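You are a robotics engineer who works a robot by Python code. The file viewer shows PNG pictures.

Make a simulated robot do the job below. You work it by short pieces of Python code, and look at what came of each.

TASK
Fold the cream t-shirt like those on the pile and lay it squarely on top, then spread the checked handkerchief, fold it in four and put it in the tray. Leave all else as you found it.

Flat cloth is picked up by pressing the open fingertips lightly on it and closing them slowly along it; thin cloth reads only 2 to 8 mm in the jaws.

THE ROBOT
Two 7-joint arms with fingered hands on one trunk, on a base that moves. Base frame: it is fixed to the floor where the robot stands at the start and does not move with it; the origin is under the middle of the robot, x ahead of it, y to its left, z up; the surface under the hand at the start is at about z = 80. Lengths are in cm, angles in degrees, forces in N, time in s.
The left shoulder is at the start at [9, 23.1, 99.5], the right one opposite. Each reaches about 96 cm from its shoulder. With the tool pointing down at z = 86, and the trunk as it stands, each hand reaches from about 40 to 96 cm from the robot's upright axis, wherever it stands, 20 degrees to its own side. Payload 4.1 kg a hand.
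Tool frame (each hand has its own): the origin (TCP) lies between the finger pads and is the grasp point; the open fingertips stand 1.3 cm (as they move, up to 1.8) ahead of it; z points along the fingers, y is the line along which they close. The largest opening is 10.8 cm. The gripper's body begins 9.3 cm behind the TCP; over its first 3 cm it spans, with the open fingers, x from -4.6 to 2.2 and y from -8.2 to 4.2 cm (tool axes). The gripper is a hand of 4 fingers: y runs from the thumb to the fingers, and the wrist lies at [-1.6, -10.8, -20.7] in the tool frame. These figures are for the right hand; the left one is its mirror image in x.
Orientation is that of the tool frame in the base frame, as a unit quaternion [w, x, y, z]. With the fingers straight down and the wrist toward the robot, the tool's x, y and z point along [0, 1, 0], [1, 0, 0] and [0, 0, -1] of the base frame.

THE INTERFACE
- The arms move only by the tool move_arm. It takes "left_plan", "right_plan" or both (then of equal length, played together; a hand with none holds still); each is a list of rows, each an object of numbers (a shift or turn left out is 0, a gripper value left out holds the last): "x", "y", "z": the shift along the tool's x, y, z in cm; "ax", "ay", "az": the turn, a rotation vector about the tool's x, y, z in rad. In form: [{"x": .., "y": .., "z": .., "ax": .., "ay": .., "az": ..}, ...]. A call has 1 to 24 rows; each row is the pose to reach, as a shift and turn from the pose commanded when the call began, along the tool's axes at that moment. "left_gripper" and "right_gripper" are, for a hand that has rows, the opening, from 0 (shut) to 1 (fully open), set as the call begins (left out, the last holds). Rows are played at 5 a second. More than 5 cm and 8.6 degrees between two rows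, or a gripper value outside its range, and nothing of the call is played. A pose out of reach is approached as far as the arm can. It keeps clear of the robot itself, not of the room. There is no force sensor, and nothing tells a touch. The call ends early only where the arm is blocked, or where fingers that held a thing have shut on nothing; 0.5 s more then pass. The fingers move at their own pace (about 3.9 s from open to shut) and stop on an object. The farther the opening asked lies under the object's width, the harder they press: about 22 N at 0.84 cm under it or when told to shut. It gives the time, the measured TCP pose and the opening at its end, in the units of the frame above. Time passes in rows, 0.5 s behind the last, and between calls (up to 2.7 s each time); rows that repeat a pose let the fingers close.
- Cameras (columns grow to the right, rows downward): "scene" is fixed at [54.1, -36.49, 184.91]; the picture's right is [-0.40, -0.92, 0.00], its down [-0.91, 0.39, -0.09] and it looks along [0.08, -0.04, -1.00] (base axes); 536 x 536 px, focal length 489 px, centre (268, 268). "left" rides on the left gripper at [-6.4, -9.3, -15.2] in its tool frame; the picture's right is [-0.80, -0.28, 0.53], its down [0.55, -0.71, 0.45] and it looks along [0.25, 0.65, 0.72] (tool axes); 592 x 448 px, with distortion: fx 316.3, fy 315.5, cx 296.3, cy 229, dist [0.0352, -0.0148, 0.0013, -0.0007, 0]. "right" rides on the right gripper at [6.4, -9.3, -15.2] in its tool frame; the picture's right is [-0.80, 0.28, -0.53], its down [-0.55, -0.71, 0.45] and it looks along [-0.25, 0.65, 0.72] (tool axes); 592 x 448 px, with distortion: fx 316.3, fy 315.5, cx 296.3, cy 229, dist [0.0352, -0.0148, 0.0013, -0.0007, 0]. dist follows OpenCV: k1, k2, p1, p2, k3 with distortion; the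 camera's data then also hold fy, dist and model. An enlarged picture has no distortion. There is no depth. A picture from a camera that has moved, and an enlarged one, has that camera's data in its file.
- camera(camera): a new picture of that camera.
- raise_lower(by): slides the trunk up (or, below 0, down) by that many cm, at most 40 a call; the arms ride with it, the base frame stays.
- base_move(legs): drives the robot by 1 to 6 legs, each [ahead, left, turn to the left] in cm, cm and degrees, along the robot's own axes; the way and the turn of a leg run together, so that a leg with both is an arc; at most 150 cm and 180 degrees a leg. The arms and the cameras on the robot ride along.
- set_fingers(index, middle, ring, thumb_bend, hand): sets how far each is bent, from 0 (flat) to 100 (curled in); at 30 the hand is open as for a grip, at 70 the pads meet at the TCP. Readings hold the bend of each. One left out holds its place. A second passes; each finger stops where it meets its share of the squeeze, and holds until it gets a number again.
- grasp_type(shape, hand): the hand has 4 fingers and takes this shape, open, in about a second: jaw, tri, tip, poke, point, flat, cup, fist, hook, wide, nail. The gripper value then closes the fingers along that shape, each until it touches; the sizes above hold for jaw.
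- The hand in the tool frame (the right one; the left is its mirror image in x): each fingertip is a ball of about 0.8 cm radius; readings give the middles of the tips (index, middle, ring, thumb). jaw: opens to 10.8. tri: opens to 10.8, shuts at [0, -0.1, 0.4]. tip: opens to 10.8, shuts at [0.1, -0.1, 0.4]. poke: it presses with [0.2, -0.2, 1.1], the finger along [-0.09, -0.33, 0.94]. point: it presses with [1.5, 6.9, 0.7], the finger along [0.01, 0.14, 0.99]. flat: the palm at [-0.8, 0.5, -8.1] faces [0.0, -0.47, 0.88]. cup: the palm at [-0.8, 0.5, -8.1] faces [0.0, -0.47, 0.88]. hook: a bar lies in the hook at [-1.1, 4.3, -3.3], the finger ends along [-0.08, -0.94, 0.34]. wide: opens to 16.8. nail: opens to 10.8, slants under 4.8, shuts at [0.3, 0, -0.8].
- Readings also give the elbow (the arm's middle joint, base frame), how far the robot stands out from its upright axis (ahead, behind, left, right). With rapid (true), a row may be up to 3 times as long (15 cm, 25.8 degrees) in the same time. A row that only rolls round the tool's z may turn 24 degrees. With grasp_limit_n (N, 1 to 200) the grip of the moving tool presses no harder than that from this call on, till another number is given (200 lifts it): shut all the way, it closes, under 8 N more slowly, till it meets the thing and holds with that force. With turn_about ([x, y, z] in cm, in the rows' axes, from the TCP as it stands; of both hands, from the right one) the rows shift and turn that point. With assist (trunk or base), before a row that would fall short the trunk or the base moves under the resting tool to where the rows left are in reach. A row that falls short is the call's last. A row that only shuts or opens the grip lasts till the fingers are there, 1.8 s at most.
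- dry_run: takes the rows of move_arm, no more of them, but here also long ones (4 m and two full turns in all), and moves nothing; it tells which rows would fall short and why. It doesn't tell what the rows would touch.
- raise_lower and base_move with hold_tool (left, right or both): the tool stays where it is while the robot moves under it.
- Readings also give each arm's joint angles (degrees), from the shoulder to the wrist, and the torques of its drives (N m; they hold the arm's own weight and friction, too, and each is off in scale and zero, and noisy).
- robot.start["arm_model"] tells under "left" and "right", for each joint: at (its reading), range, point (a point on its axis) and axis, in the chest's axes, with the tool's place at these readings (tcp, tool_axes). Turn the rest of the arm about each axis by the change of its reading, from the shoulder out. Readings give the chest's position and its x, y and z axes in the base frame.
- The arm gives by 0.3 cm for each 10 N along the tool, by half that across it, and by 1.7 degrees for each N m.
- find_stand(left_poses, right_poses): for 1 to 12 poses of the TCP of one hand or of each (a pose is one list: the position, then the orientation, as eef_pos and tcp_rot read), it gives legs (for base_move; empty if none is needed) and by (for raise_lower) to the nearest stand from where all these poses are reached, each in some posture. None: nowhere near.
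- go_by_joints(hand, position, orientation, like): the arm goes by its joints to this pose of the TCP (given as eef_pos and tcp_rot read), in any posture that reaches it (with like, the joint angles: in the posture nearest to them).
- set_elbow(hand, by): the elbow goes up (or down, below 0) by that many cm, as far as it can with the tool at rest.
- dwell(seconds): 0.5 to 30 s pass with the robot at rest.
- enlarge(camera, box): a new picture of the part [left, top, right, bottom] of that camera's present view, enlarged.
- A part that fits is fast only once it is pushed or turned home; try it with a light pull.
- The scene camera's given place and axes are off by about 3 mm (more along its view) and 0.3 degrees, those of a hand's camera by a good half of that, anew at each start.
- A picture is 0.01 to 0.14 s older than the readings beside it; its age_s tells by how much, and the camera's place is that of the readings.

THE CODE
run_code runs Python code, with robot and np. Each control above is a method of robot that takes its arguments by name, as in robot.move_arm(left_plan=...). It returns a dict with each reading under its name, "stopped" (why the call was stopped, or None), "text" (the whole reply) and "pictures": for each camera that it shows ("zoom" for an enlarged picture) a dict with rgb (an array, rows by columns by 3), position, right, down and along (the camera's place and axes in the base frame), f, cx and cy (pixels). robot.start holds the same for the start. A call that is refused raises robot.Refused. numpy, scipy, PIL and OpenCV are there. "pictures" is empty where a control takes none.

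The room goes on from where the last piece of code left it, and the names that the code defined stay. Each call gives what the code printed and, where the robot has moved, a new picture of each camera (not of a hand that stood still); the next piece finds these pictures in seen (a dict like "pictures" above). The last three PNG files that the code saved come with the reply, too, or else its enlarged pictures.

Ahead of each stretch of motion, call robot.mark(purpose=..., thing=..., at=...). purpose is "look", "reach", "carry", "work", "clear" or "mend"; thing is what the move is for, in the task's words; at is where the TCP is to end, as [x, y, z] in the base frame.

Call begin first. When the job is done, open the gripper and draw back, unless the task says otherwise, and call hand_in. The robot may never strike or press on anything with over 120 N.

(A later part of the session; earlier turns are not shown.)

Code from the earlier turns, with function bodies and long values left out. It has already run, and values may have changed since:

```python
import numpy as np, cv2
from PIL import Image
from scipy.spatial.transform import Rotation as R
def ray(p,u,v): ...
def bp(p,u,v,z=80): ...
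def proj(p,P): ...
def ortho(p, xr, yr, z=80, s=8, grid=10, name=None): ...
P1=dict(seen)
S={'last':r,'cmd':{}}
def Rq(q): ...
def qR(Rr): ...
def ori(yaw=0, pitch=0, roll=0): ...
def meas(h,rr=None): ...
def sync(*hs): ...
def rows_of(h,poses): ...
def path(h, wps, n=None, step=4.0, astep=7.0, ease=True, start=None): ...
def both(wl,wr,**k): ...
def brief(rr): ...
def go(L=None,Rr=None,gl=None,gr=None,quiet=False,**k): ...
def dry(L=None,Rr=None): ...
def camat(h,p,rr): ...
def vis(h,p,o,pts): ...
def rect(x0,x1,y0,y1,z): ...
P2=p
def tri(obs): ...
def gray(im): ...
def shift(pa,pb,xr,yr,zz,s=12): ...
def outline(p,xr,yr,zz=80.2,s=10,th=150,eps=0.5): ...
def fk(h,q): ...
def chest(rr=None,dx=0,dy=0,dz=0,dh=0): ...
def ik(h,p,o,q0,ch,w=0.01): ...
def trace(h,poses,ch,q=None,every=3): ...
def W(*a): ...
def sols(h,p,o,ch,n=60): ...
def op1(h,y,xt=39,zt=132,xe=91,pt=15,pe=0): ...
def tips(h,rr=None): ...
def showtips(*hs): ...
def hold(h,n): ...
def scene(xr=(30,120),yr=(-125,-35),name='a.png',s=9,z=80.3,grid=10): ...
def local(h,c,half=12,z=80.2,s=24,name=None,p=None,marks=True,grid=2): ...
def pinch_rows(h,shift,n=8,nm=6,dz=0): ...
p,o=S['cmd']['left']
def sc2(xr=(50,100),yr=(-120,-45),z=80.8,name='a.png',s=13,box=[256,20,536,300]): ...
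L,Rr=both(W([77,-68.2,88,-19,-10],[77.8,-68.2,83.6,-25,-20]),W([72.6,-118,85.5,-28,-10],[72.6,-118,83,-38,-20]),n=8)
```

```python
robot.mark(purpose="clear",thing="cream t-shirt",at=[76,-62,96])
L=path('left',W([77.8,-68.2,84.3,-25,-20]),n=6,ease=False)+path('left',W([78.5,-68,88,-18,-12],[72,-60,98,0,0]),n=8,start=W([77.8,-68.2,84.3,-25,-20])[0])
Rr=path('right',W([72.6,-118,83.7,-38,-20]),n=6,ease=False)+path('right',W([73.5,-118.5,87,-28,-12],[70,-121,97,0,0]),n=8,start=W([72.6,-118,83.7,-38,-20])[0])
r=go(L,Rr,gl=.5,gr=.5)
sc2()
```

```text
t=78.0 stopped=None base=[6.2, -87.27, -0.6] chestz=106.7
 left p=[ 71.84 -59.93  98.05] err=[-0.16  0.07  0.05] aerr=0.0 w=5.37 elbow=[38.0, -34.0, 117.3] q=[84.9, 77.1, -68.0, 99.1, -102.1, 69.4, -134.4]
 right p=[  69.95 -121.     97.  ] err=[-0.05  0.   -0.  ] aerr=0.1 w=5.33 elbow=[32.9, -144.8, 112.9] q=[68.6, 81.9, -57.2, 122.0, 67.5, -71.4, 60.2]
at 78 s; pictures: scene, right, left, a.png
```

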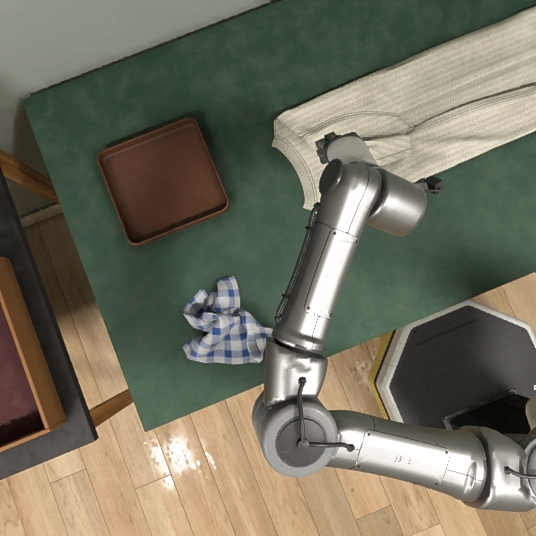

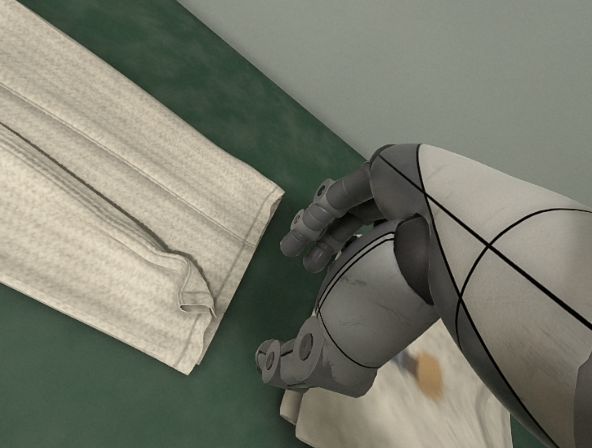

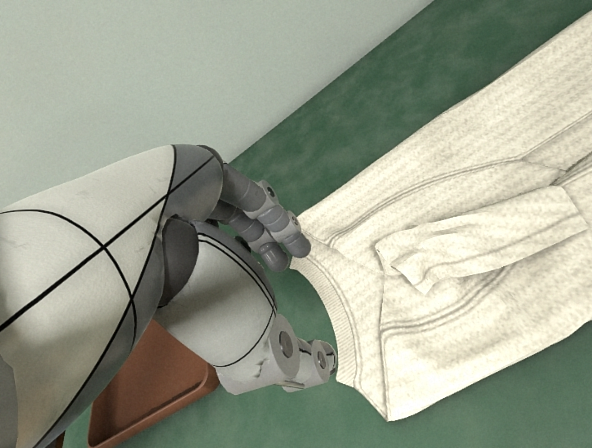

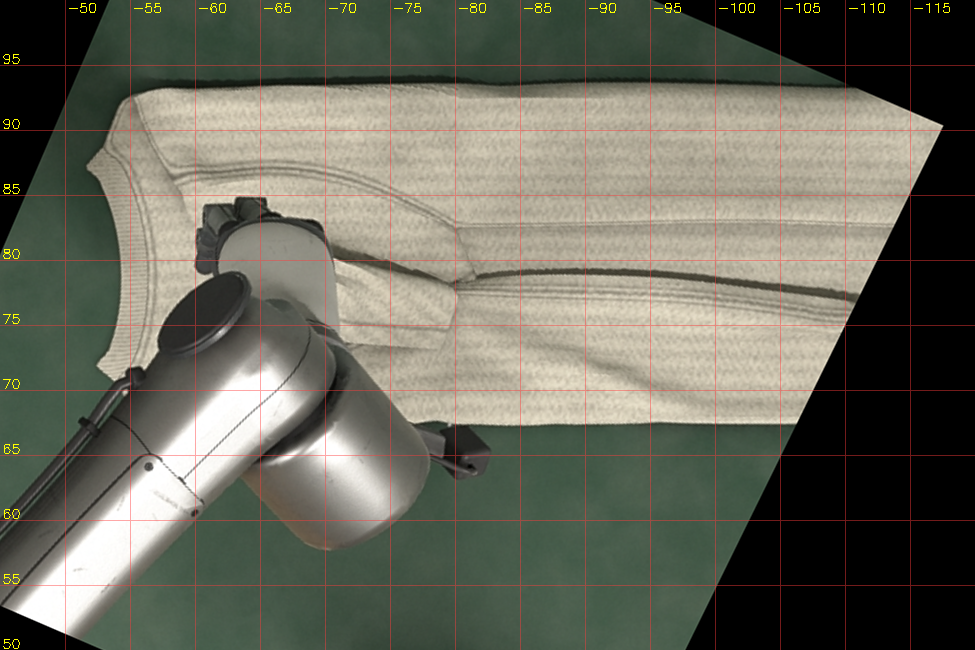

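```python
PA=dict(seen)
a=robot.enlarge(camera='left',box=[310,130,592,430])['pictures']['zoom']
b=robot.enlarge(camera='right',box=[100,170,320,400])['pictures']['zoom']
i1=ortho(PA['left'],(60,100),(-90,-48),z=80.8,s=14,grid=5); i2=ortho(PA['right'],(60,100),(-140,-98),z=80.8,s=14,grid=5)
Image.fromarray(np.hstack([i1,i2])).save('a.png')
Image.fromarray(a['rgb']).resize((a['rgb'].shape[1]*3//2,a['rgb'].shape[0]*3//2),Image.LANCZOS).save('b.png')
Image.fromarray(b['rgb']).save('c.png')
```

```text
at 78 s; pictures: a.png, b.png, c.png
```

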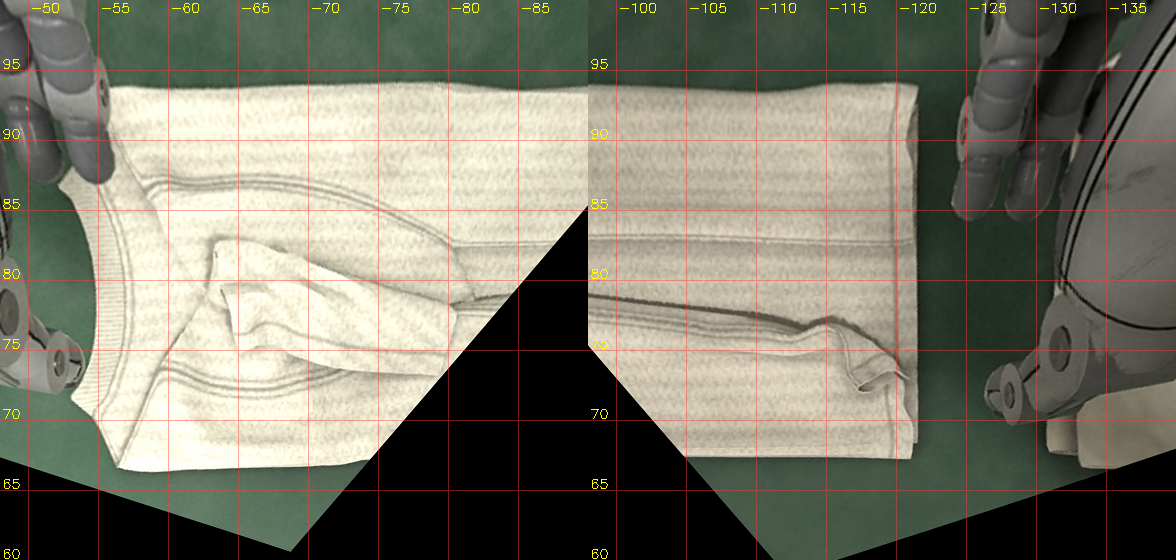

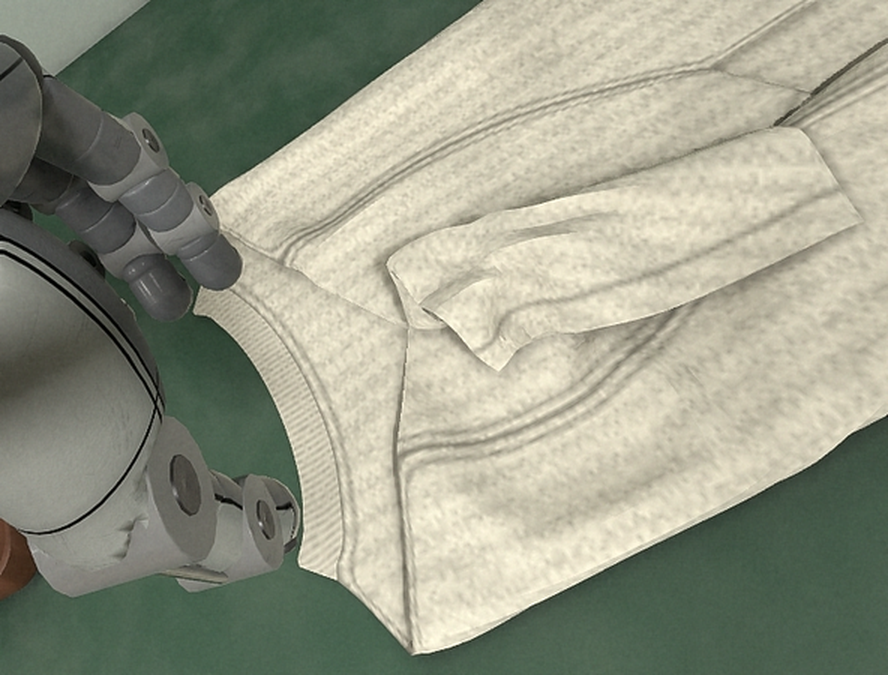

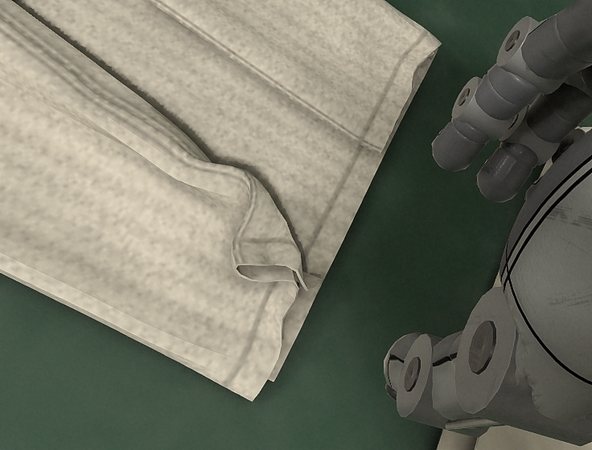

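```python
def chest_at(bx,by,hd=0,cz=106.7):
    A=R.from_euler('z',hd,degrees=True).as_matrix(); return np.array([bx+.3,by,cz]),A
def fold3(x,yaw,lean=0):
    return W([x,-118,81.2,yaw],[x,-112,92,yaw],[x,-100,99,yaw],[x,-85,100,yaw],[x,-72,93,yaw],[x,-62.5,83.5,yaw])
def test(h,wp,ch,q0):
    q=np.array(q0,float); out=[]
    for p,o in wp:
        q,e,el=ik(h,p,o,q,ch); out.append((round(e,1),q.round(0).tolist(),el.round(0).tolist()))
    return out
qB=[65,70,-65,110,70,-50,0]
for name,xl,xr in (('A left far',88,72),('B right far',72,88)):
  for bx,by in ((12,-90),(14,-96),(14,-84)):
    ch=chest_at(bx,by,0,104)
    a=test('left',fold3(xl,-85),ch,qB); b=test('right',fold3(xr,85),ch,qB)
    print(name,bx,by,[t[0] for t in a],[t[0] for t in b]); 
    print('   ',a[0][1],a[-1][1],b[0][1],b[-1][1])
```

```text
A left far 12 -90 [np.float64(4.8), np.float64(2.6), np.float64(0.0), np.float64(2.0), np.float64(3.0), np.float64(2.1)] [np.float64(0.0), np.float64(0.0), np.float64(0.0), np.float64(0.0), np.float64(0.0), np.float64(0.0)]
    [92.0, -10.0, -52.0, 22.0, 91.0, -59.0, -43.0] [89.0, 27.0, -90.0, 3.0, 144.0, -94.0, -90.0] [56.0, 71.0, -49.0, 104.0, 112.0, -67.0, -46.0] [88.0, 8.0, -69.0, 75.0, 87.0, -55.0, -3.0]
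A left far 14 -96 [np.float64(1.1), np.float64(0.0), np.float64(0.0), np.float64(0.0), np.float64(0.0), np.float64(0.0)] [np.float64(0.0), np.float64(0.0), np.float64(0.0), np.float64(0.0), np.float64(0.0), np.float64(0.0)]
    [91.0, -6.0, -50.0, 24.0, 91.0, -65.0, -45.0] [67.0, 50.0, -39.0, 59.0, 104.0, -90.0, -65.0] [59.0, 69.0, -54.0, 112.0, 108.0, -62.0, -36.0] [92.0, 0.0, -71.0, 66.0, 88.0, -54.0, -3.0]
A left far 14 -84 [np.float64(6.2), np.float64(3.5), np.float64(0.0), np.float64(2.8), np.float64(4.7), np.float64(4.5)] [np.float64(0.0), np.float64(0.0), np.float64(0.0), np.float64(0.0), np.float64(0.0), np.float64(0.0)]
    [94.0, -14.0, -54.0, 22.0, 91.0, -55.0, -38.0] [91.0, 22.0, -108.0, 3.0, 163.0, -94.0, -87.0] [52.0, 77.0, -47.0, 103.0, 117.0, -69.0, -53.0] [84.0, 18.0, -69.0, 90.0, 83.0, -56.0, 3.0]
B right far 12 -90 [np.float64(0.0), np.float64(0.0), np.float64(0.0), np.float64(0.0), np.float64(0.0), np.float64(0.0)] [np.float64(0.1), np.float64(0.0), np.float64(0.0), np.float64(0.0), np.float64(1.1), np.float64(4.4)]
    [85.0, 5.0, -68.0, 72.0, 83.0, -57.0, -5.0] [55.0, 70.0, -44.0, 105.0, 111.0, -71.0, -42.0] [69.0, 45.0, -45.0, 56.0, 105.0, -84.0, -65.0] [94.0, -9.0, -50.0, 21.0, 91.0, -62.0, -44.0]
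B right far 14 -96 [np.float64(0.0), np.float64(0.0), np.float64(0.0), np.float64(0.0), np.float64(0.0), np.float64(0.0)] [np.float64(0.0), np.float64(0.0), np.float64(0.0), np.float64(0.0), np.float64(1.8), np.float64(5.6)]
    [81.0, 16.0, -70.0, 88.0, 80.0, -56.0, 2.0] [52.0, 77.0, -43.0, 104.0, 117.0, -72.0, -50.0] [68.0, 47.0, -49.0, 69.0, 105.0, -78.0, -54.0] [96.0, -13.0, -52.0, 21.0, 90.0, -58.0, -39.0]
B right far 14 -84 [np.float64(0.1), np.float64(0.0), np.float64(0.0), np.float64(0.0), np.float64(0.0), np.float64(0.0)] [np.float64(0.1), np.float64(0.0), np.float64(0.0), np.float64(0.0), np.float64(0.0), np.float64(0.7)]
    [88.0, -3.0, -67.0, 63.0, 82.0, -56.0, -5.0] [56.0, 66.0, -45.0, 113.0, 105.0, -68.0, -32.0] [66.0, 51.0, -44.0, 57.0, 107.0, -87.0, -68.0] [93.0, -5.0, -50.0, 22.0, 94.0, -67.0, -46.0]
at 78 s; pictures: none, as the robot has not moved
```

```python
# room corner line (vertical) seen in P2; back wall at about x=119..121
for uv in ((300,150),(425,2)):
    d=ray(P2,*uv); o=P2['position']; 
    for xw in (116,118,121): print(uv,xw,(o+d*(xw-o[0])/d[0]).round(1))
print('table corner',bp(P2,283,126),bp(P2,386,421))
print('baseboard',bp(P1['right'],305,440,z=0),bp(P1['right'],300,438,z=0))
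Image.fromarray(cv2.resize(P1['right']['rgb'][380:448,230:380],None,fx=5,fy=5,interpolation=cv2.INTER_CUBIC)).save('a.png')
```

```text
(300, 150) 116 [ 116.  -198.3   70.1]
(300, 150) 118 [ 118.  -200.6   67.9]
(300, 150) 121 [ 121.  -204.1   64.6]
(425, 2) 116 [ 116.  -197.5  121.8]
(425, 2) 118 [ 118.  -199.8  121.3]
(425, 2) 121 [ 121.  -203.3  120.6]
table corner [ 115.27039522 -184.84246081   80.        ] [  37.56079565 -183.01683583   80.        ]
baseboard [  52.26819645 -200.6315921     0.        ] [  52.11204716 -198.51121807    0.        ]
at 78 s; pictures: a.png
```

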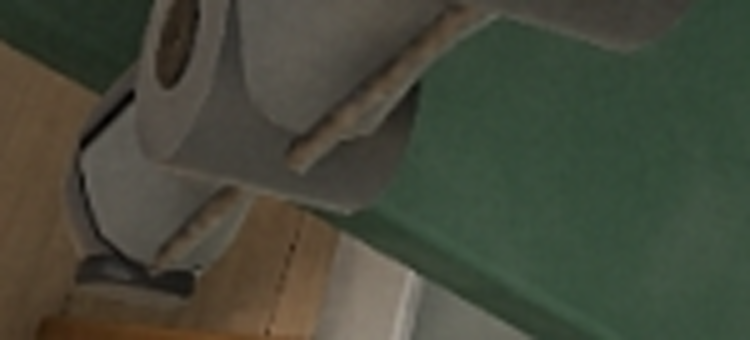

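```python
def fold3(x,yaw,sg):
    ys=[-115.2,-113,-106,-96,-86,-75,-66.5,-63]; zs=[81.2,89,97.5,102,102.5,98,90,83.8]; ln=[0,4,8,10,10,10,8,6]
    return [(np.array([x,y,zz]),R.from_euler('y',-l*sg,degrees=True)*ori(yaw)) for y,zz,l in zip(ys,zs,ln)]
for bx,by,hd in ((14,-98,-3),(13,-100,-3),(12,-100,-5)):
    ch=chest_at(bx,by,hd,106.7)
    a=test('left',W([87.3,-117.4,81.2,-86])+fold3(87.3,-86,1),ch,qB); b=test('right',W([71.6,-117.3,81.2,86])+fold3(71.6,86,1),ch,[60,70,-55,110,105,-62,-36])
    print(bx,by,hd)
    for t,u in zip(a,b): print('  ',t,u)
```

```text
14 -98 -3
   (np.float64(0.1), [82.0, 6.0, -57.0, 44.0, 92.0, -64.0, -37.0], [61.0, -85.0, 103.0]) (np.float64(0.0), [61.0, 62.0, -57.0, 111.0, 103.0, -61.0, -34.0], [46.0, -151.0, 103.0])
   (np.float64(0.0), [81.0, 10.0, -57.0, 50.0, 91.0, -64.0, -35.0], [61.0, -83.0, 102.0]) (np.float64(0.0), [62.0, 60.0, -58.0, 111.0, 101.0, -60.0, -31.0], [48.0, -150.0, 103.0])
   (np.float64(0.0), [83.0, 18.0, -56.0, 63.0, 90.0, -66.0, -28.0], [63.0, -78.0, 105.0]) (np.float64(0.0), [68.0, 61.0, -55.0, 116.0, 102.0, -62.0, -25.0], [48.0, -150.0, 107.0])
   (np.float64(0.0), [85.0, 30.0, -53.0, 75.0, 92.0, -71.0, -25.0], [63.0, -71.0, 109.0]) (np.float64(0.0), [78.0, 56.0, -54.0, 117.0, 99.0, -64.0, -14.0], [52.0, -145.0, 111.0])
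   (np.float64(0.0), [83.0, 41.0, -48.0, 83.0, 96.0, -75.0, -28.0], [61.0, -63.0, 110.0]) (np.float64(0.0), [87.0, 44.0, -57.0, 112.0, 94.0, -65.0, -4.0], [56.0, -138.0, 114.0])
   (np.float64(0.0), [79.0, 51.0, -44.0, 84.0, 101.0, -79.0, -36.0], [58.0, -57.0, 110.0]) (np.float64(0.0), [93.0, 32.0, -60.0, 104.0, 89.0, -64.0, 2.0], [59.0, -129.0, 115.0])
   (np.float64(0.0), [71.0, 59.0, -41.0, 84.0, 105.0, -80.0, -47.0], [55.0, -51.0, 108.0]) (np.float64(0.0), [95.0, 16.0, -66.0, 91.0, 82.0, -60.0, 5.0], [60.0, -119.0, 113.0])
   (np.float64(0.0), [62.0, 62.0, -40.0, 77.0, 108.0, -80.0, -60.0], [52.0, -49.0, 105.0]) (np.float64(0.0), [94.0, 2.0, -70.0, 75.0, 80.0, -54.0, 2.0], [59.0, -110.0, 109.0])
   (np.float64(0.0), [59.0, 60.0, -41.0, 71.0, 108.0, -80.0, -67.0], [52.0, -49.0, 102.0]) (np.float64(0.0), [91.0, -7.0, -72.0, 63.0, 80.0, -51.0, -4.0], [57.0, -106.0, 105.0])
13 -100 -3
   (np.float64(0.1), [82.0, 8.0, -56.0, 44.0, 92.0, -65.0, -39.0], [60.0, -86.0, 103.0]) (np.float64(0.0), [62.0, 59.0, -58.0, 109.0, 102.0, -61.0, -33.0], [47.0, -151.0, 103.0])
   (np.float64(0.0), [80.0, 11.0, -56.0, 49.0, 92.0, -65.0, -38.0], [61.0, -84.0, 102.0]) (np.float64(0.0), [63.0, 57.0, -59.0, 110.0, 100.0, -60.0, -30.0], [48.0, -150.0, 102.0])
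   (np.float64(0.0), [82.0, 19.0, -55.0, 62.0, 91.0, -67.0, -30.0], [62.0, -79.0, 105.0]) (np.float64(0.0), [69.0, 58.0, -56.0, 114.0, 100.0, -62.0, -23.0], [49.0, -150.0, 106.0])
   (np.float64(0.0), [84.0, 31.0, -52.0, 74.0, 92.0, -72.0, -28.0], [61.0, -72.0, 109.0]) (np.float64(0.0), [79.0, 53.0, -55.0, 114.0, 98.0, -64.0, -13.0], [52.0, -146.0, 111.0])
   (np.float64(0.0), [83.0, 42.0, -47.0, 80.0, 97.0, -77.0, -31.0], [60.0, -65.0, 110.0]) (np.float64(0.0), [89.0, 41.0, -58.0, 109.0, 93.0, -65.0, -4.0], [56.0, -138.0, 114.0])
   (np.float64(0.0), [79.0, 51.0, -44.0, 81.0, 102.0, -80.0, -39.0], [57.0, -59.0, 110.0]) (np.float64(0.0), [94.0, 28.0, -61.0, 99.0, 89.0, -64.0, 1.0], [59.0, -129.0, 115.0])
   (np.float64(0.0), [71.0, 59.0, -41.0, 80.0, 106.0, -82.0, -51.0], [54.0, -53.0, 108.0]) (np.float64(0.0), [97.0, 13.0, -66.0, 86.0, 83.0, -60.0, 2.0], [59.0, -118.0, 113.0])
   (np.float64(0.0), [63.0, 61.0, -40.0, 72.0, 108.0, -82.0, -64.0], [52.0, -51.0, 105.0]) (np.float64(0.0), [95.0, -2.0, -69.0, 67.0, 82.0, -54.0, -2.0], [57.0, -109.0, 109.0])
   (np.float64(0.0), [60.0, 59.0, -40.0, 64.0, 107.0, -83.0, -71.0], [52.0, -51.0, 103.0]) (np.float64(0.0), [93.0, -12.0, -70.0, 53.0, 84.0, -51.0, -10.0], [54.0, -104.0, 105.0])
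12 -100 -5
   (np.float64(0.1), [81.0, 10.0, -56.0, 44.0, 92.0, -65.0, -39.0], [60.0, -86.0, 103.0]) (np.float64(0.0), [64.0, 55.0, -59.0, 105.0, 102.0, -62.0, -35.0], [46.0, -150.0, 102.0])
   (np.float64(0.0), [80.0, 14.0, -56.0, 49.0, 92.0, -65.0, -38.0], [60.0, -84.0, 102.0]) (np.float64(0.0), [65.0, 53.0, -60.0, 105.0, 100.0, -61.0, -32.0], [47.0, -149.0, 102.0])
   (np.float64(0.0), [82.0, 21.0, -55.0, 62.0, 91.0, -68.0, -31.0], [61.0, -79.0, 105.0]) (np.float64(0.0), [71.0, 54.0, -57.0, 110.0, 101.0, -63.0, -26.0], [48.0, -149.0, 106.0])
   (np.float64(0.0), [83.0, 33.0, -52.0, 74.0, 93.0, -72.0, -28.0], [61.0, -72.0, 109.0]) (np.float64(0.0), [81.0, 49.0, -56.0, 110.0, 98.0, -65.0, -15.0], [51.0, -145.0, 111.0])
   (np.float64(0.0), [82.0, 44.0, -47.0, 80.0, 97.0, -77.0, -32.0], [59.0, -65.0, 110.0]) (np.float64(0.0), [90.0, 38.0, -58.0, 105.0, 94.0, -65.0, -7.0], [55.0, -137.0, 114.0])
   (np.float64(0.0), [78.0, 53.0, -43.0, 81.0, 103.0, -80.0, -40.0], [57.0, -59.0, 110.0]) (np.float64(0.0), [95.0, 25.0, -61.0, 95.0, 90.0, -64.0, -3.0], [57.0, -128.0, 115.0])
   (np.float64(0.0), [70.0, 61.0, -40.0, 79.0, 106.0, -82.0, -51.0], [53.0, -54.0, 108.0]) (np.float64(0.0), [98.0, 10.0, -65.0, 81.0, 85.0, -59.0, -2.0], [57.0, -118.0, 113.0])
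   (np.float64(0.0), [63.0, 63.0, -39.0, 71.0, 108.0, -83.0, -64.0], [52.0, -52.0, 105.0]) (np.float64(0.0), [97.0, -6.0, -68.0, 61.0, 85.0, -54.0, -8.0], [54.0, -108.0, 109.0])
   (np.float64(0.0), [59.0, 60.0, -40.0, 63.0, 108.0, -83.0, -72.0], [52.0, -52.0, 103.0]) (np.float64(0.0), [95.0, -17.0, -68.0, 43.0, 88.0, -52.0, -18.0], [51.0, -102.0, 106.0])
at 78 s; pictures: none, as the robot has not moved
```

```python
robot.mark(purpose="reach",thing="cream t-shirt (hem)",at=[71.6,-117.3,81.2])
r=robot.base_move(legs=[[8,-10.6,-2.4]]); S['last']=r; sync(); brief(r)
r=go(Rr=path('right',W([71.6,-117.4,86,86])),gr=.46)
r=robot.go_by_joints(hand='left',position=[87.3,-116,90],orientation=qR(ori(-86)),like=[84,10,-56,50,91,-64,-33]); S['last']=r; sync('left'); brief(r)
```

```text
t=79.6 stopped=None base=[13.94, -97.94, -3.0] chestz=106.7
 left p=[ 80.69 -73.47  98.08] err=[0. 0. 0.] aerr=0.0 w=5.37 elbow=[48.0, -46.0, 117.3] q=[85.0, 77.1, -68.0, 99.1, -102.1, 69.4, -134.4]
 right p=[  76.18 -134.36   96.94] err=[0. 0. 0.] aerr=0.0 w=5.33 elbow=[38.1, -156.5, 112.9] q=[68.6, 81.9, -57.1, 122.0, 67.5, -71.4, 60.2]
t=83.3 stopped=None base=[13.93, -97.92, -3.0] chestz=106.7
 left p=[ 80.61 -73.27  98.11] err=[-0.08  0.2   0.03] aerr=0.1 w=5.37 elbow=[47.9, -46.0, 117.3] q=[85.0, 77.2, -68.0, 99.2, -102.1, 69.4, -134.4]
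 right p=[  71.6  -117.22   86.03] err=[0.   0.18 0.03] aerr=0.3 w=4.96 elbow=[46.6, -151.3, 105.8] q=[65.2, 63.8, -55.6, 112.9, 106.4, -63.0, -31.1]
t=88.1 stopped=None base=[13.93, -97.92, -3.0] chestz=106.7
 left p=[  87.3  -116.05   90.03] err=[0. 0. 0.] aerr=0.0 w=5.37 elbow=[62.2, -82.3, 106.3] q=[85.9, 12.6, -52.4, 54.1, 90.7, -70.8, -29.7]
 right p=[  71.57 -117.37   86.01] err=[-0.03  0.03  0.01] aerr=0.2 w=4.96 elbow=[46.6, -151.3, 106.1] q=[65.5, 64.0, -56.2, 113.1, 106.6, -62.7, -31.1]
at 88 s; pictures: scene, right, left
```

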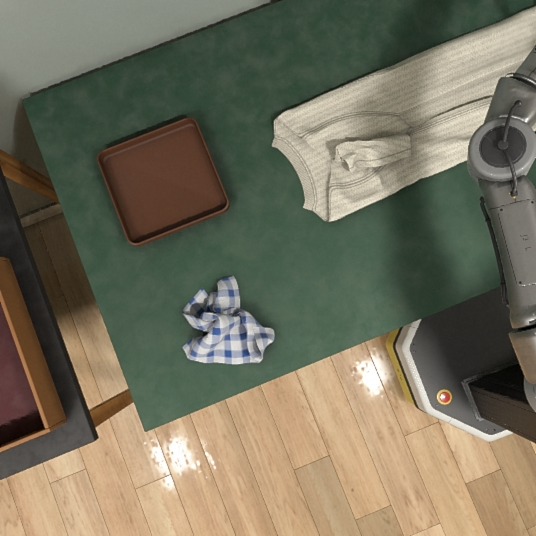

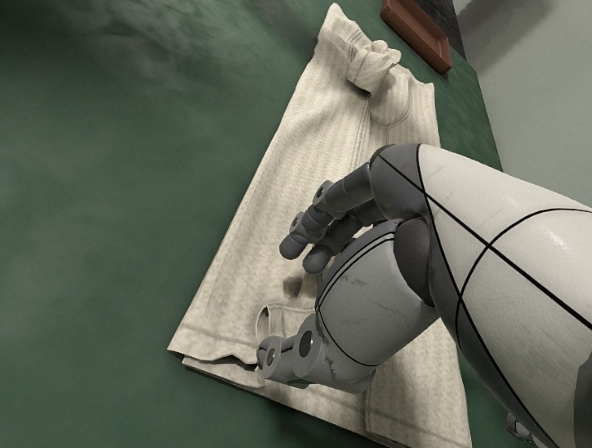

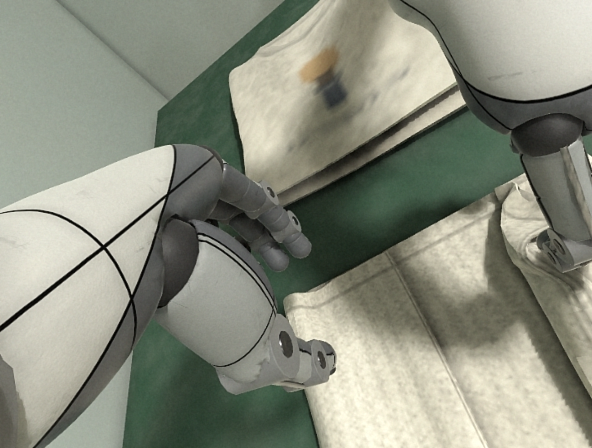

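```python
Image.fromarray(np.hstack([local('left',(85,-118),z=80.6),local('right',(73,-116),z=80.6)])).save('a.png'); showtips()
PB=dict(seen)
```

```text
left [50.0, 50.0, 50.0, 51.0] [[-0.76, 3.39, 0.39], [1.0, 3.51, 0.44], [2.8, 3.66, 0.02], [0.33, -3.52, 0.35]] [[86.77, -119.48, 89.63], [88.54, -119.48, 89.58], [90.34, -119.51, 90.0], [87.39, -112.51, 89.69]]
right [52.0, 52.0, 52.0, 51.0] [[0.9, 3.24, 0.33], [-1.0, 3.17, 0.4], [-2.74, 3.41, 0.06], [-0.32, -3.25, 0.33]] [[70.91, -114.07, 85.67], [72.8, -114.28, 85.61], [74.55, -114.17, 85.95], [71.66, -120.64, 85.69]]
at 88 s; pictures: a.png
```

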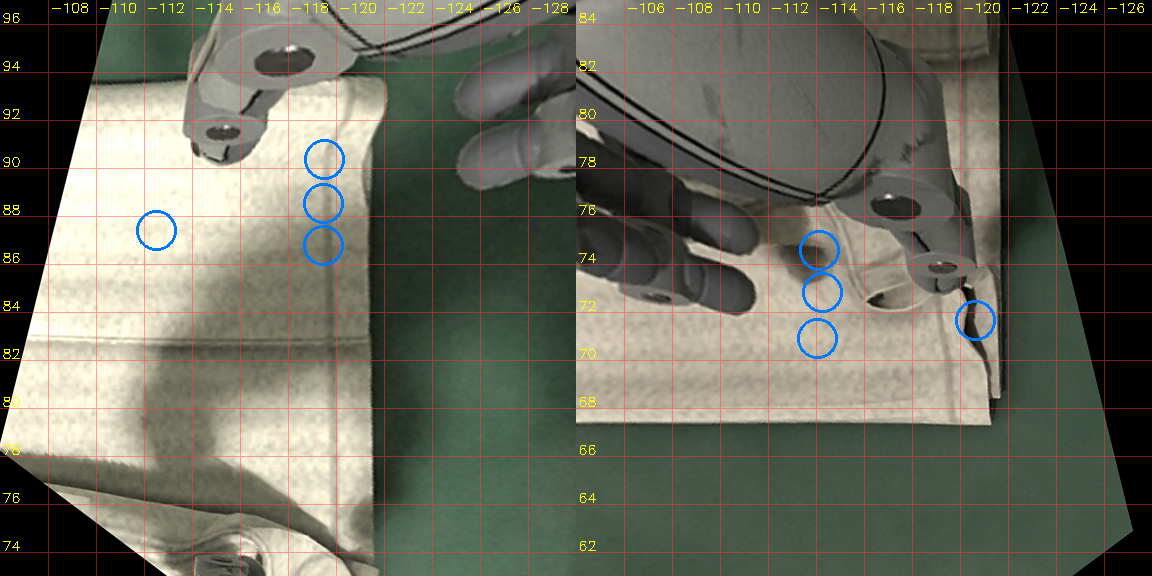

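```python
L,Rr=both(W([87.5,-116.85,81.25,-86]),W([71.6,-116.85,81.25,86]),n=6)
r=go(L,Rr)
r=go(pinch_rows('left',-1.8,n=11,nm=9),pinch_rows('right',1.8,n=11,nm=9),gl=0,gr=0); showtips()
robot.mark(purpose="work",thing="cream t-shirt: fold the hem half onto the chest",at=[71.6,-63,83.8])
def lean(l,yaw,pitch=0): return R.from_euler('y',-l,degrees=True)*ori(yaw,pitch)
L,Rr=both([([87.5,-112.8,89],lean(4,-86))],[([71.6,-112.8,89],lean(4,86))],n=5)
r=go(L,Rr)
```

```text
t=89.9 stopped=None base=[13.93, -97.92, -3.0] chestz=106.8
 left p=[  87.44 -116.93   81.66] err=[-0.06 -0.08  0.41] aerr=0.5 w=5.37 elbow=[61.3, -83.9, 101.7] q=[80.2, 8.3, -53.4, 49.3, 87.5, -65.5, -34.9]
 right p=[  71.58 -116.81   81.6 ] err=[-0.02  0.04  0.35] aerr=0.4 w=5.00 elbow=[46.7, -150.9, 103.5] q=[61.9, 61.7, -58.1, 112.4, 102.2, -59.7, -32.1]
t=92.6 stopped=None base=[13.93, -97.92, -3.0] chestz=106.8
 left p=[  87.31 -115.25   81.75] err=[-0.06 -0.2   0.5 ] aerr=0.5 w=0.18 elbow=[61.6, -81.8, 101.1] q=[78.6, 11.1, -53.3, 54.1, 86.9, -66.1, -33.3]
 right p=[  71.65 -115.05   81.67] err=[-0.08  0.    0.42] aerr=0.4 w=0.00 elbow=[47.7, -150.0, 103.3] q=[62.8, 59.8, -58.8, 112.8, 100.3, -59.5, -29.6]
left [67.0, 70.0, 71.0, 68.0] [[-0.89, 0.97, 0.54], [0.87, 0.65, 0.46], [2.86, 0.17, 0.03], [0.05, -1.67, 0.36]] [[86.49, -116.28, 81.21], [88.23, -115.84, 81.3], [90.18, -115.23, 81.74], [87.25, -113.58, 81.38]]
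right [70.0, 71.0, 71.0, 67.0] [[0.9, 0.28, 0.52], [-1.01, 0.4, 0.31], [-2.75, 0.18, 0.09], [0.06, -1.62, 0.45]] [[70.78, -114.71, 81.14], [72.69, -114.72, 81.37], [74.41, -115.07, 81.6], [71.48, -116.66, 81.22]]
t=95.0 stopped=None base=[13.93, -97.92, -3.0] chestz=106.5
 left p=[  87.46 -112.77   88.99] err=[-0.04  0.03 -0.01] aerr=0.3 w=0.00 elbow=[62.7, -77.5, 104.1] q=[81.3, 18.8, -53.0, 66.0, 86.8, -68.5, -26.2]
 right p=[  71.65 -112.66   89.  ] err=[0.05 0.14 0.  ] aerr=0.1 w=0.00 elbow=[48.5, -149.7, 107.1] q=[69.8, 61.3, -56.9, 117.0, 101.4, -60.8, -23.2]
at 95 s; pictures: scene, right, left
```

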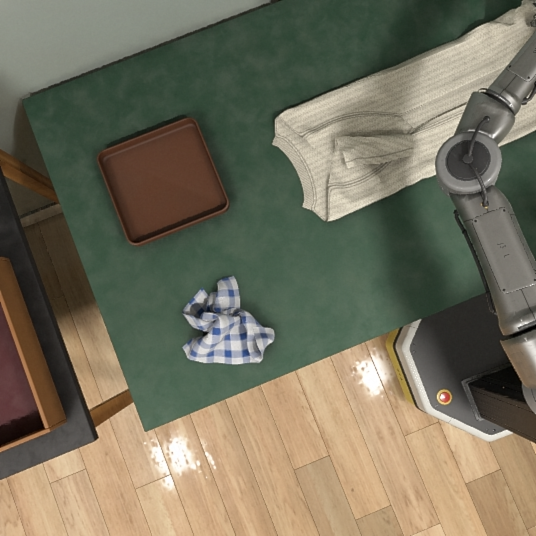

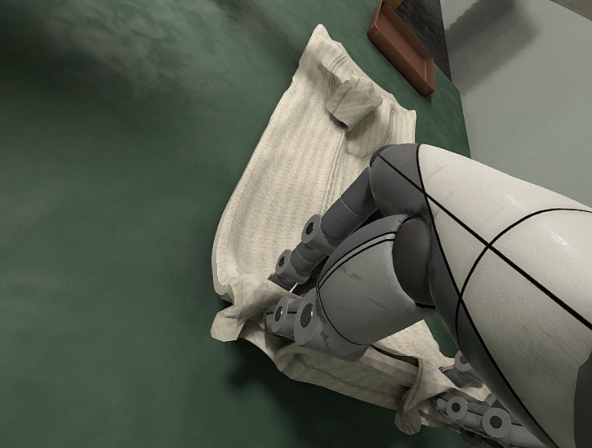

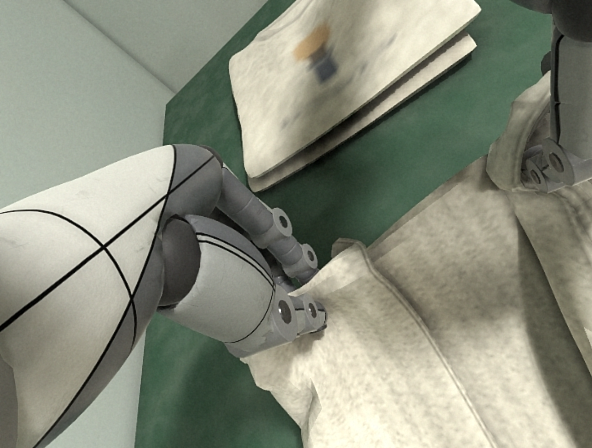

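```python
ys=[-106,-96,-86,-75,-66.5]; zs=[97.5,102,102.5,98,90]; ln=[8,10,10,10,8]
wl=[([87.5,y,zz],lean(l,-86)) for y,zz,l in zip(ys,zs,ln)]; wr=[([71.6,y,zz],lean(l,86)) for y,zz,l in zip(ys,zs,ln)]
L,Rr=both(wl,wr,n=22)
o=robot.dry_run(left_plan=rows_of('left',L),right_plan=rows_of('right',Rr)); print(o['text'])
if 'every row is in reach' in o['text']:
    r=go(L,Rr); sc2()
```

```text
every row is in reach
left fingertips at the last pose, as now bent (base frame): [[86.6, -67.0, 89.2], [88.5, -67.0, 89.4], [90.2, -66.4, 90.2], [87.4, -65.3, 89.4]]
right fingertips at the last pose, as now bent (base frame): [[70.9, -66.1, 89.3], [72.7, -66.1, 89.6], [74.3, -66.4, 90.2], [71.6, -67.9, 89.5]]
t=100.7 stopped=None base=[13.93, -97.92, -3.0] chestz=106.6
 left p=[ 87.47 -66.5   89.75] err=[-0.03  0.   -0.25] aerr=0.5 w=0.00 elbow=[52.0, -48.7, 103.5] q=[60.0, 61.2, -35.4, 78.8, 105.4, -81.9, -58.5]
 right p=[ 71.7  -66.4   89.91] err=[ 0.1   0.1  -0.09] aerr=0.3 w=0.00 elbow=[58.7, -110.2, 108.8] q=[94.5, 2.0, -70.4, 75.9, 79.0, -54.5, 3.2]
at 101 s; pictures: scene, right, left, a.png
```

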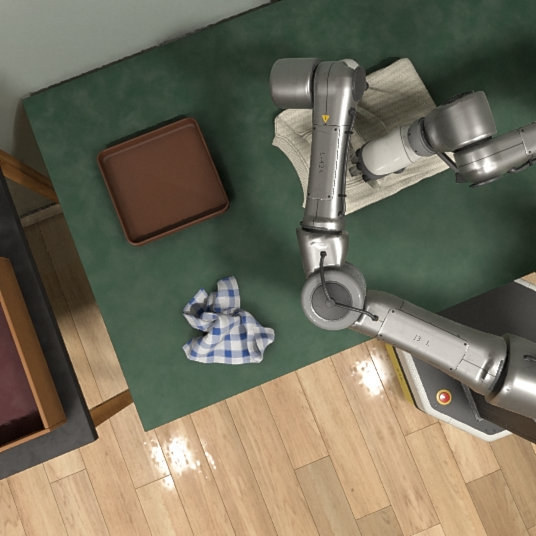

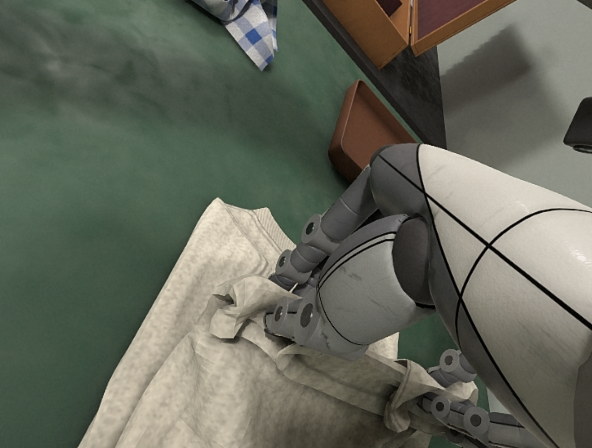

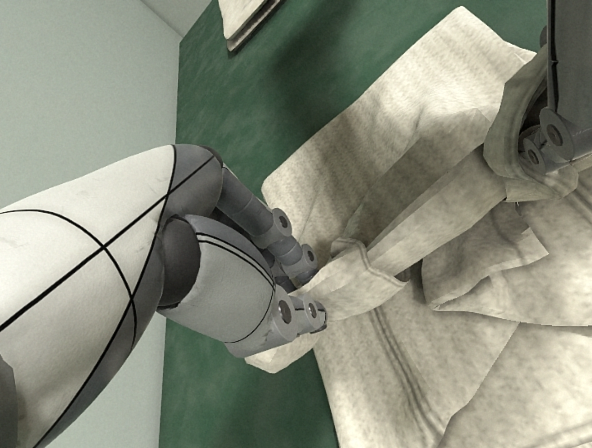

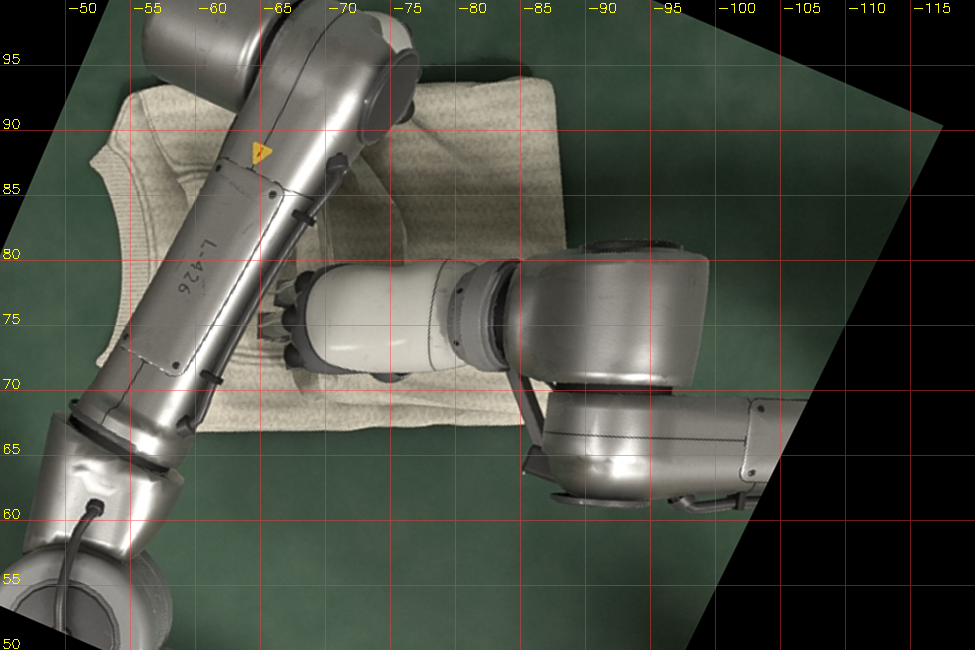

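```python
i1=ortho(seen['left'],(60,100),(-98,-50),z=81.3,s=14,grid=5); i2=ortho(seen['right'],(60,100),(-90,-48),z=81.3,s=14,grid=5)
Image.fromarray(np.hstack([i1,i2])).save('a.png')
```

```text
at 101 s; pictures: a.png
```

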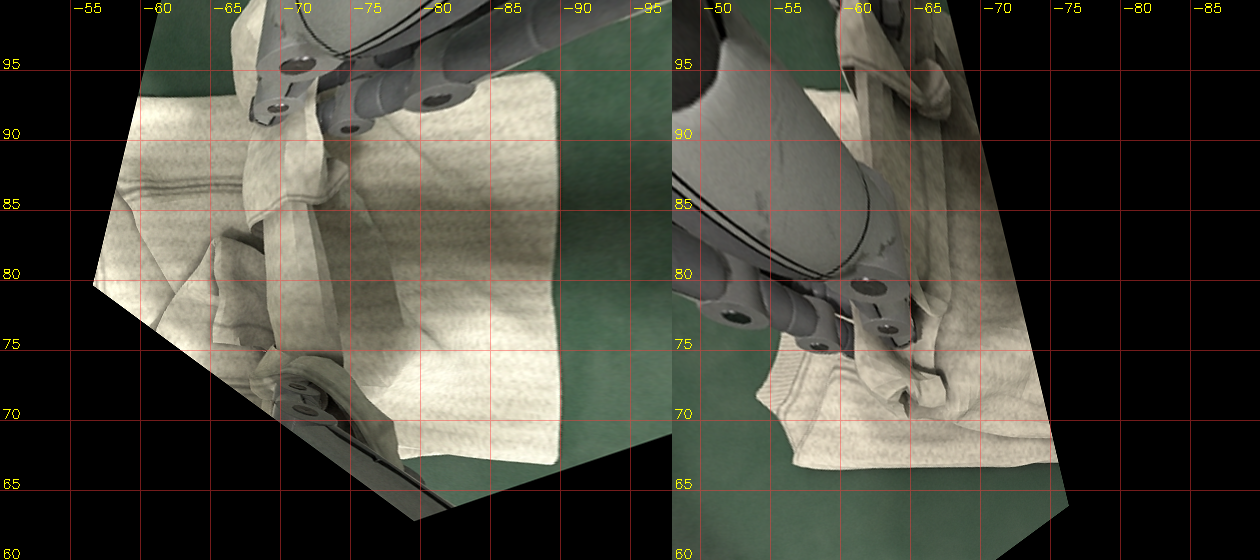

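```python
L,Rr=both([([87.8,-63.0,84.2],lean(4,-86))],[([71.2,-63.2,84.2],lean(4,86))],n=5)
r=go(L,Rr)
robot.mark(purpose="clear",thing="cream t-shirt",at=[71,-70,96])
L=hold('left',6)+path('left',[([87.8,-62.5,88],lean(4,-86)),([88,-70,97],lean(4,-86))],n=7); Rr=hold('right',6)+path('right',[([71.2,-62.7,88],lean(4,86)),([70,-74,97],lean(2,75))],n=7)
r=go(L,Rr,gl=.55,gr=.55); sc2()
```

```text
t=105.8 stopped=None base=[13.93, -97.92, -3.0] chestz=106.8
 left p=[ 87.74 -63.04  83.94] err=[-0.06 -0.04 -0.26] aerr=0.3 w=0.00 elbow=[52.5, -49.6, 101.7] q=[58.1, 58.4, -36.5, 69.2, 105.4, -84.2, -66.1]
 right p=[ 71.31 -63.07  84.11] err=[ 0.11  0.13 -0.09] aerr=0.2 w=0.00 elbow=[57.0, -105.8, 108.8] q=[97.2, -4.6, -79.4, 64.1, 90.7, -45.4, -2.6]
t=110.2 stopped=None base=[13.93, -97.92, -3.0] chestz=106.7
 left p=[ 87.99 -69.92  96.78] err=[-0.01  0.08 -0.22] aerr=0.2 w=5.96 elbow=[54.9, -51.6, 107.5] q=[70.0, 58.4, -37.3, 73.8, 107.5, -89.0, -52.4]
 right p=[ 70.02 -73.92  96.93] err=[ 0.02  0.08 -0.07] aerr=0.2 w=5.88 elbow=[58.1, -117.8, 121.9] q=[110.2, 19.3, -84.0, 92.8, 94.1, -42.8, 21.8]
at 110 s; pictures: scene, right, left, a.png
```

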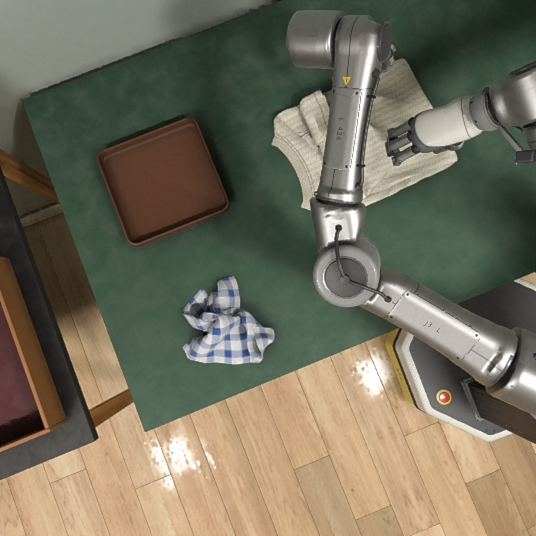

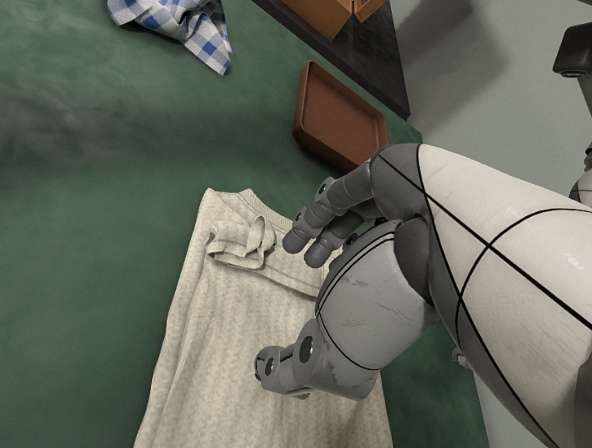

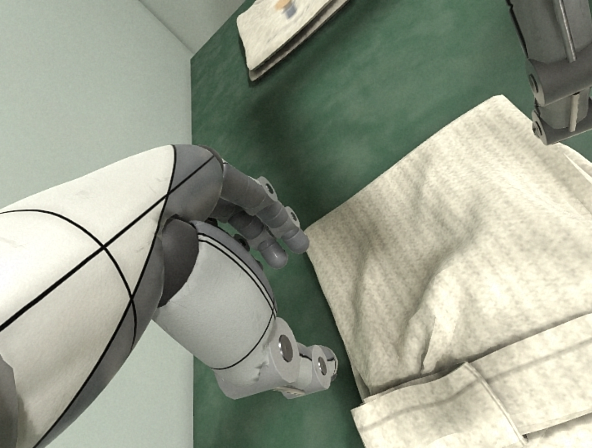

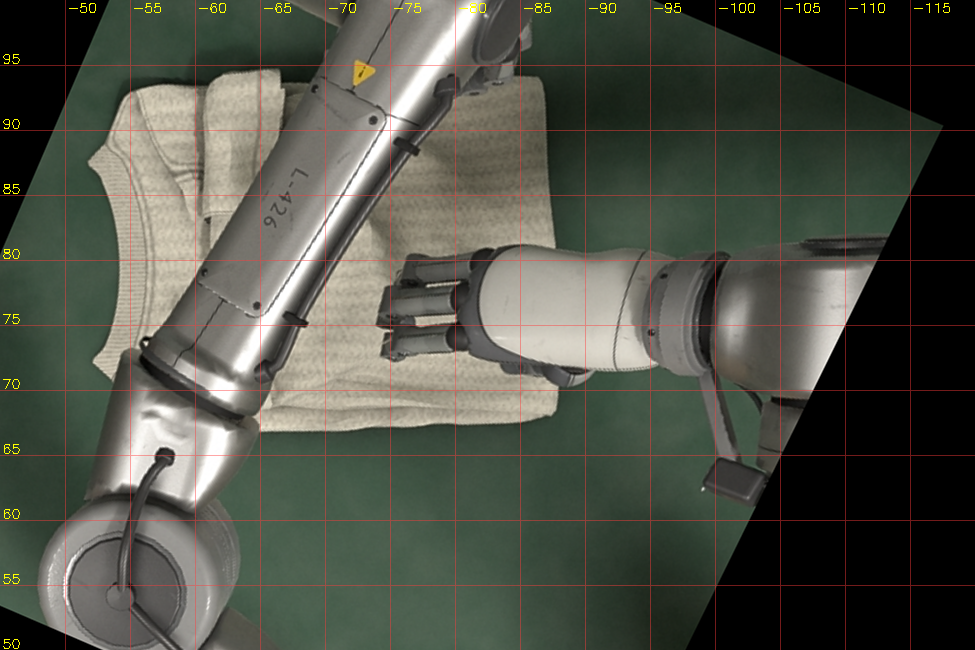

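```python
def tilt(t,l,yaw): # t>0: wrist leans to +y ; l>0: wrist leans to the robot
    return R.from_euler('x',-t,degrees=True)*R.from_euler('y',-l,degrees=True)*ori(yaw)
print(tilt(20,0,0).apply([0,0,-1]), tilt(0,20,0).apply([0,0,-1]))
ql=S['last']['left_joint angles']; qr=S['last']['right_joint angles']
def lay(x,yaw): return [([x,-168,121],tilt(25,12,yaw)),([x,-152,104],tilt(22,8,yaw)),([x,-135,87],tilt(20,4,yaw))]
def pick(x,yaw): return [([x,-84,81.3],tilt(0,0,yaw)),([x,-90,100],tilt(10,6,yaw)),([x,-108,117],tilt(20,12,yaw)),([x,-126,121],tilt(25,12,yaw))]
ch=chest()
a=test('left',pick(90,-88),ch,ql); b=test('right',pick(71.3,88),ch,qr)
for t,u in zip(a,b): print('  ',t,u)
for bx,by,hd,cz in ((14,-140,-3,106.7),(14,-140,-12,106.7),(14,-140,-12,114),(14,-134,-15,112),(14,-145,-8,112)):
    ch=chest_at(bx,by,hd,cz); print(bx,by,hd,cz)
    a=test('left',lay(88.5,-90),ch,[90,20,-50,60,90,-70,-20]); b=test('right',lay(69.8,88),ch,[90,50,-60,110,100,-60,-10])
    for t,u in zip(a,b): print('  ',t,u)
```

```text
[0.         0.34202014 0.93969262] [-0.34202014  0.          0.93969262]
   (np.float64(0.0), [66.0, 40.0, -46.0, 68.0, 99.0, -78.0, -52.0], [59.0, -60.0, 100.0]) (np.float64(0.0), [92.0, 26.0, -89.0, 98.0, 95.0, -37.0, -4.0], [60.0, -126.0, 111.0])
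   (np.float64(0.0), [76.0, 43.0, -39.0, 74.0, 104.0, -78.0, -42.0], [60.0, -61.0, 107.0]) (np.float64(0.0), [108.0, 37.0, -80.0, 102.0, 109.0, -57.0, -7.0], [57.0, -129.0, 124.0])
   (np.float64(0.0), [95.0, 29.0, -38.0, 61.0, 100.0, -70.0, -33.0], [63.0, -73.0, 116.0]) (np.float64(0.0), [118.0, 56.0, -73.0, 99.0, 121.0, -81.0, -24.0], [49.0, -138.0, 131.0])
   (np.float64(1.5), [113.0, 4.0, -29.0, 22.0, 94.0, -64.0, -45.0], [57.0, -92.0, 123.0]) (np.float64(0.0), [117.0, 70.0, -73.0, 94.0, 123.0, -95.0, -41.0], [43.0, -146.0, 130.0])
14 -140 -3 106.7
   (np.float64(1.0), [113.0, 4.0, -30.0, 22.0, 95.0, -65.0, -46.0], [56.0, -134.0, 123.0]) (np.float64(0.0), [105.0, 68.0, -55.0, 97.0, 118.0, -103.0, -35.0], [45.0, -189.0, 126.0])
   (np.float64(0.0), [80.0, 24.0, -34.0, 71.0, 93.0, -68.0, -34.0], [63.0, -115.0, 105.0]) (np.float64(0.0), [95.0, 55.0, -61.0, 113.0, 106.0, -84.0, -14.0], [53.0, -184.0, 120.0])
   (np.float64(0.0), [60.0, 35.0, -30.0, 75.0, 100.0, -73.0, -51.0], [58.0, -104.0, 95.0]) (np.float64(0.0), [88.0, 30.0, -73.0, 105.0, 87.0, -72.0, -0.0], [60.0, -171.0, 110.0])
14 -140 -12 106.7
   (np.float64(0.0), [101.0, 21.0, -39.0, 50.0, 94.0, -63.0, -29.0], [64.0, -129.0, 119.0]) (np.float64(0.0), [108.0, 56.0, -56.0, 89.0, 116.0, -102.0, -39.0], [43.0, -187.0, 127.0])
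   (np.float64(0.0), [74.0, 41.0, -38.0, 83.0, 97.0, -63.0, -27.0], [65.0, -111.0, 105.0]) (np.float64(0.0), [98.0, 43.0, -62.0, 105.0, 106.0, -84.0, -18.0], [50.0, -183.0, 120.0])
   (np.float64(0.0), [53.0, 51.0, -31.0, 86.0, 106.0, -66.0, -48.0], [60.0, -100.0, 97.0]) (np.float64(0.0), [92.0, 19.0, -74.0, 96.0, 90.0, -71.0, -6.0], [56.0, -170.0, 110.0])
14 -140 -12 114
   (np.float64(0.0), [92.0, 23.0, -41.0, 62.0, 90.0, -59.0, -25.0], [65.0, -126.0, 120.0]) (np.float64(0.0), [102.0, 59.0, -58.0, 100.0, 113.0, -94.0, -37.0], [43.0, -190.0, 131.0])
   (np.float64(0.0), [68.0, 40.0, -39.0, 86.0, 94.0, -58.0, -30.0], [65.0, -111.0, 108.0]) (np.float64(0.0), [93.0, 42.0, -66.0, 110.0, 99.0, -78.0, -17.0], [51.0, -184.0, 123.0])
   (np.float64(0.0), [48.0, 48.0, -32.0, 83.0, 105.0, -63.0, -54.0], [59.0, -101.0, 100.0]) (np.float64(0.0), [86.0, 16.0, -78.0, 95.0, 83.0, -68.0, -6.0], [56.0, -170.0, 113.0])
14 -134 -15 112
   (np.float64(0.0), [97.0, 19.0, -42.0, 51.0, 91.0, -58.0, -27.0], [65.0, -126.0, 121.0]) (np.float64(0.0), [102.0, 58.0, -57.0, 92.0, 114.0, -98.0, -46.0], [40.0, -185.0, 129.0])
   (np.float64(0.0), [71.0, 38.0, -41.0, 84.0, 92.0, -56.0, -25.0], [67.0, -109.0, 108.0]) (np.float64(0.0), [92.0, 45.0, -64.0, 107.0, 102.0, -81.0, -24.0], [47.0, -181.0, 122.0])
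   (np.float64(0.0), [50.0, 49.0, -35.0, 87.0, 102.0, -59.0, -46.0], [61.0, -97.0, 99.0]) (np.float64(0.0), [85.0, 21.0, -75.0, 99.0, 85.0, -70.0, -11.0], [54.0, -169.0, 112.0])
14 -145 -8 112
   (np.float64(0.0), [93.0, 23.0, -39.0, 62.0, 94.0, -62.0, -28.0], [64.0, -128.0, 119.0]) (np.float64(0.0), [104.0, 59.0, -58.0, 101.0, 115.0, -95.0, -30.0], [46.0, -193.0, 130.0])
   (np.float64(0.0), [70.0, 39.0, -37.0, 83.0, 98.0, -62.0, -34.0], [63.0, -113.0, 107.0]) (np.float64(0.0), [95.0, 42.0, -66.0, 110.0, 99.0, -79.0, -11.0], [54.0, -185.0, 123.0])
   (np.float64(0.0), [51.0, 47.0, -31.0, 79.0, 107.0, -69.0, -57.0], [57.0, -104.0, 99.0]) (np.float64(0.0), [88.0, 15.0, -78.0, 94.0, 84.0, -68.0, -2.0], [58.0, -171.0, 113.0])
at 110 s; pictures: none, as the robot has not moved
```

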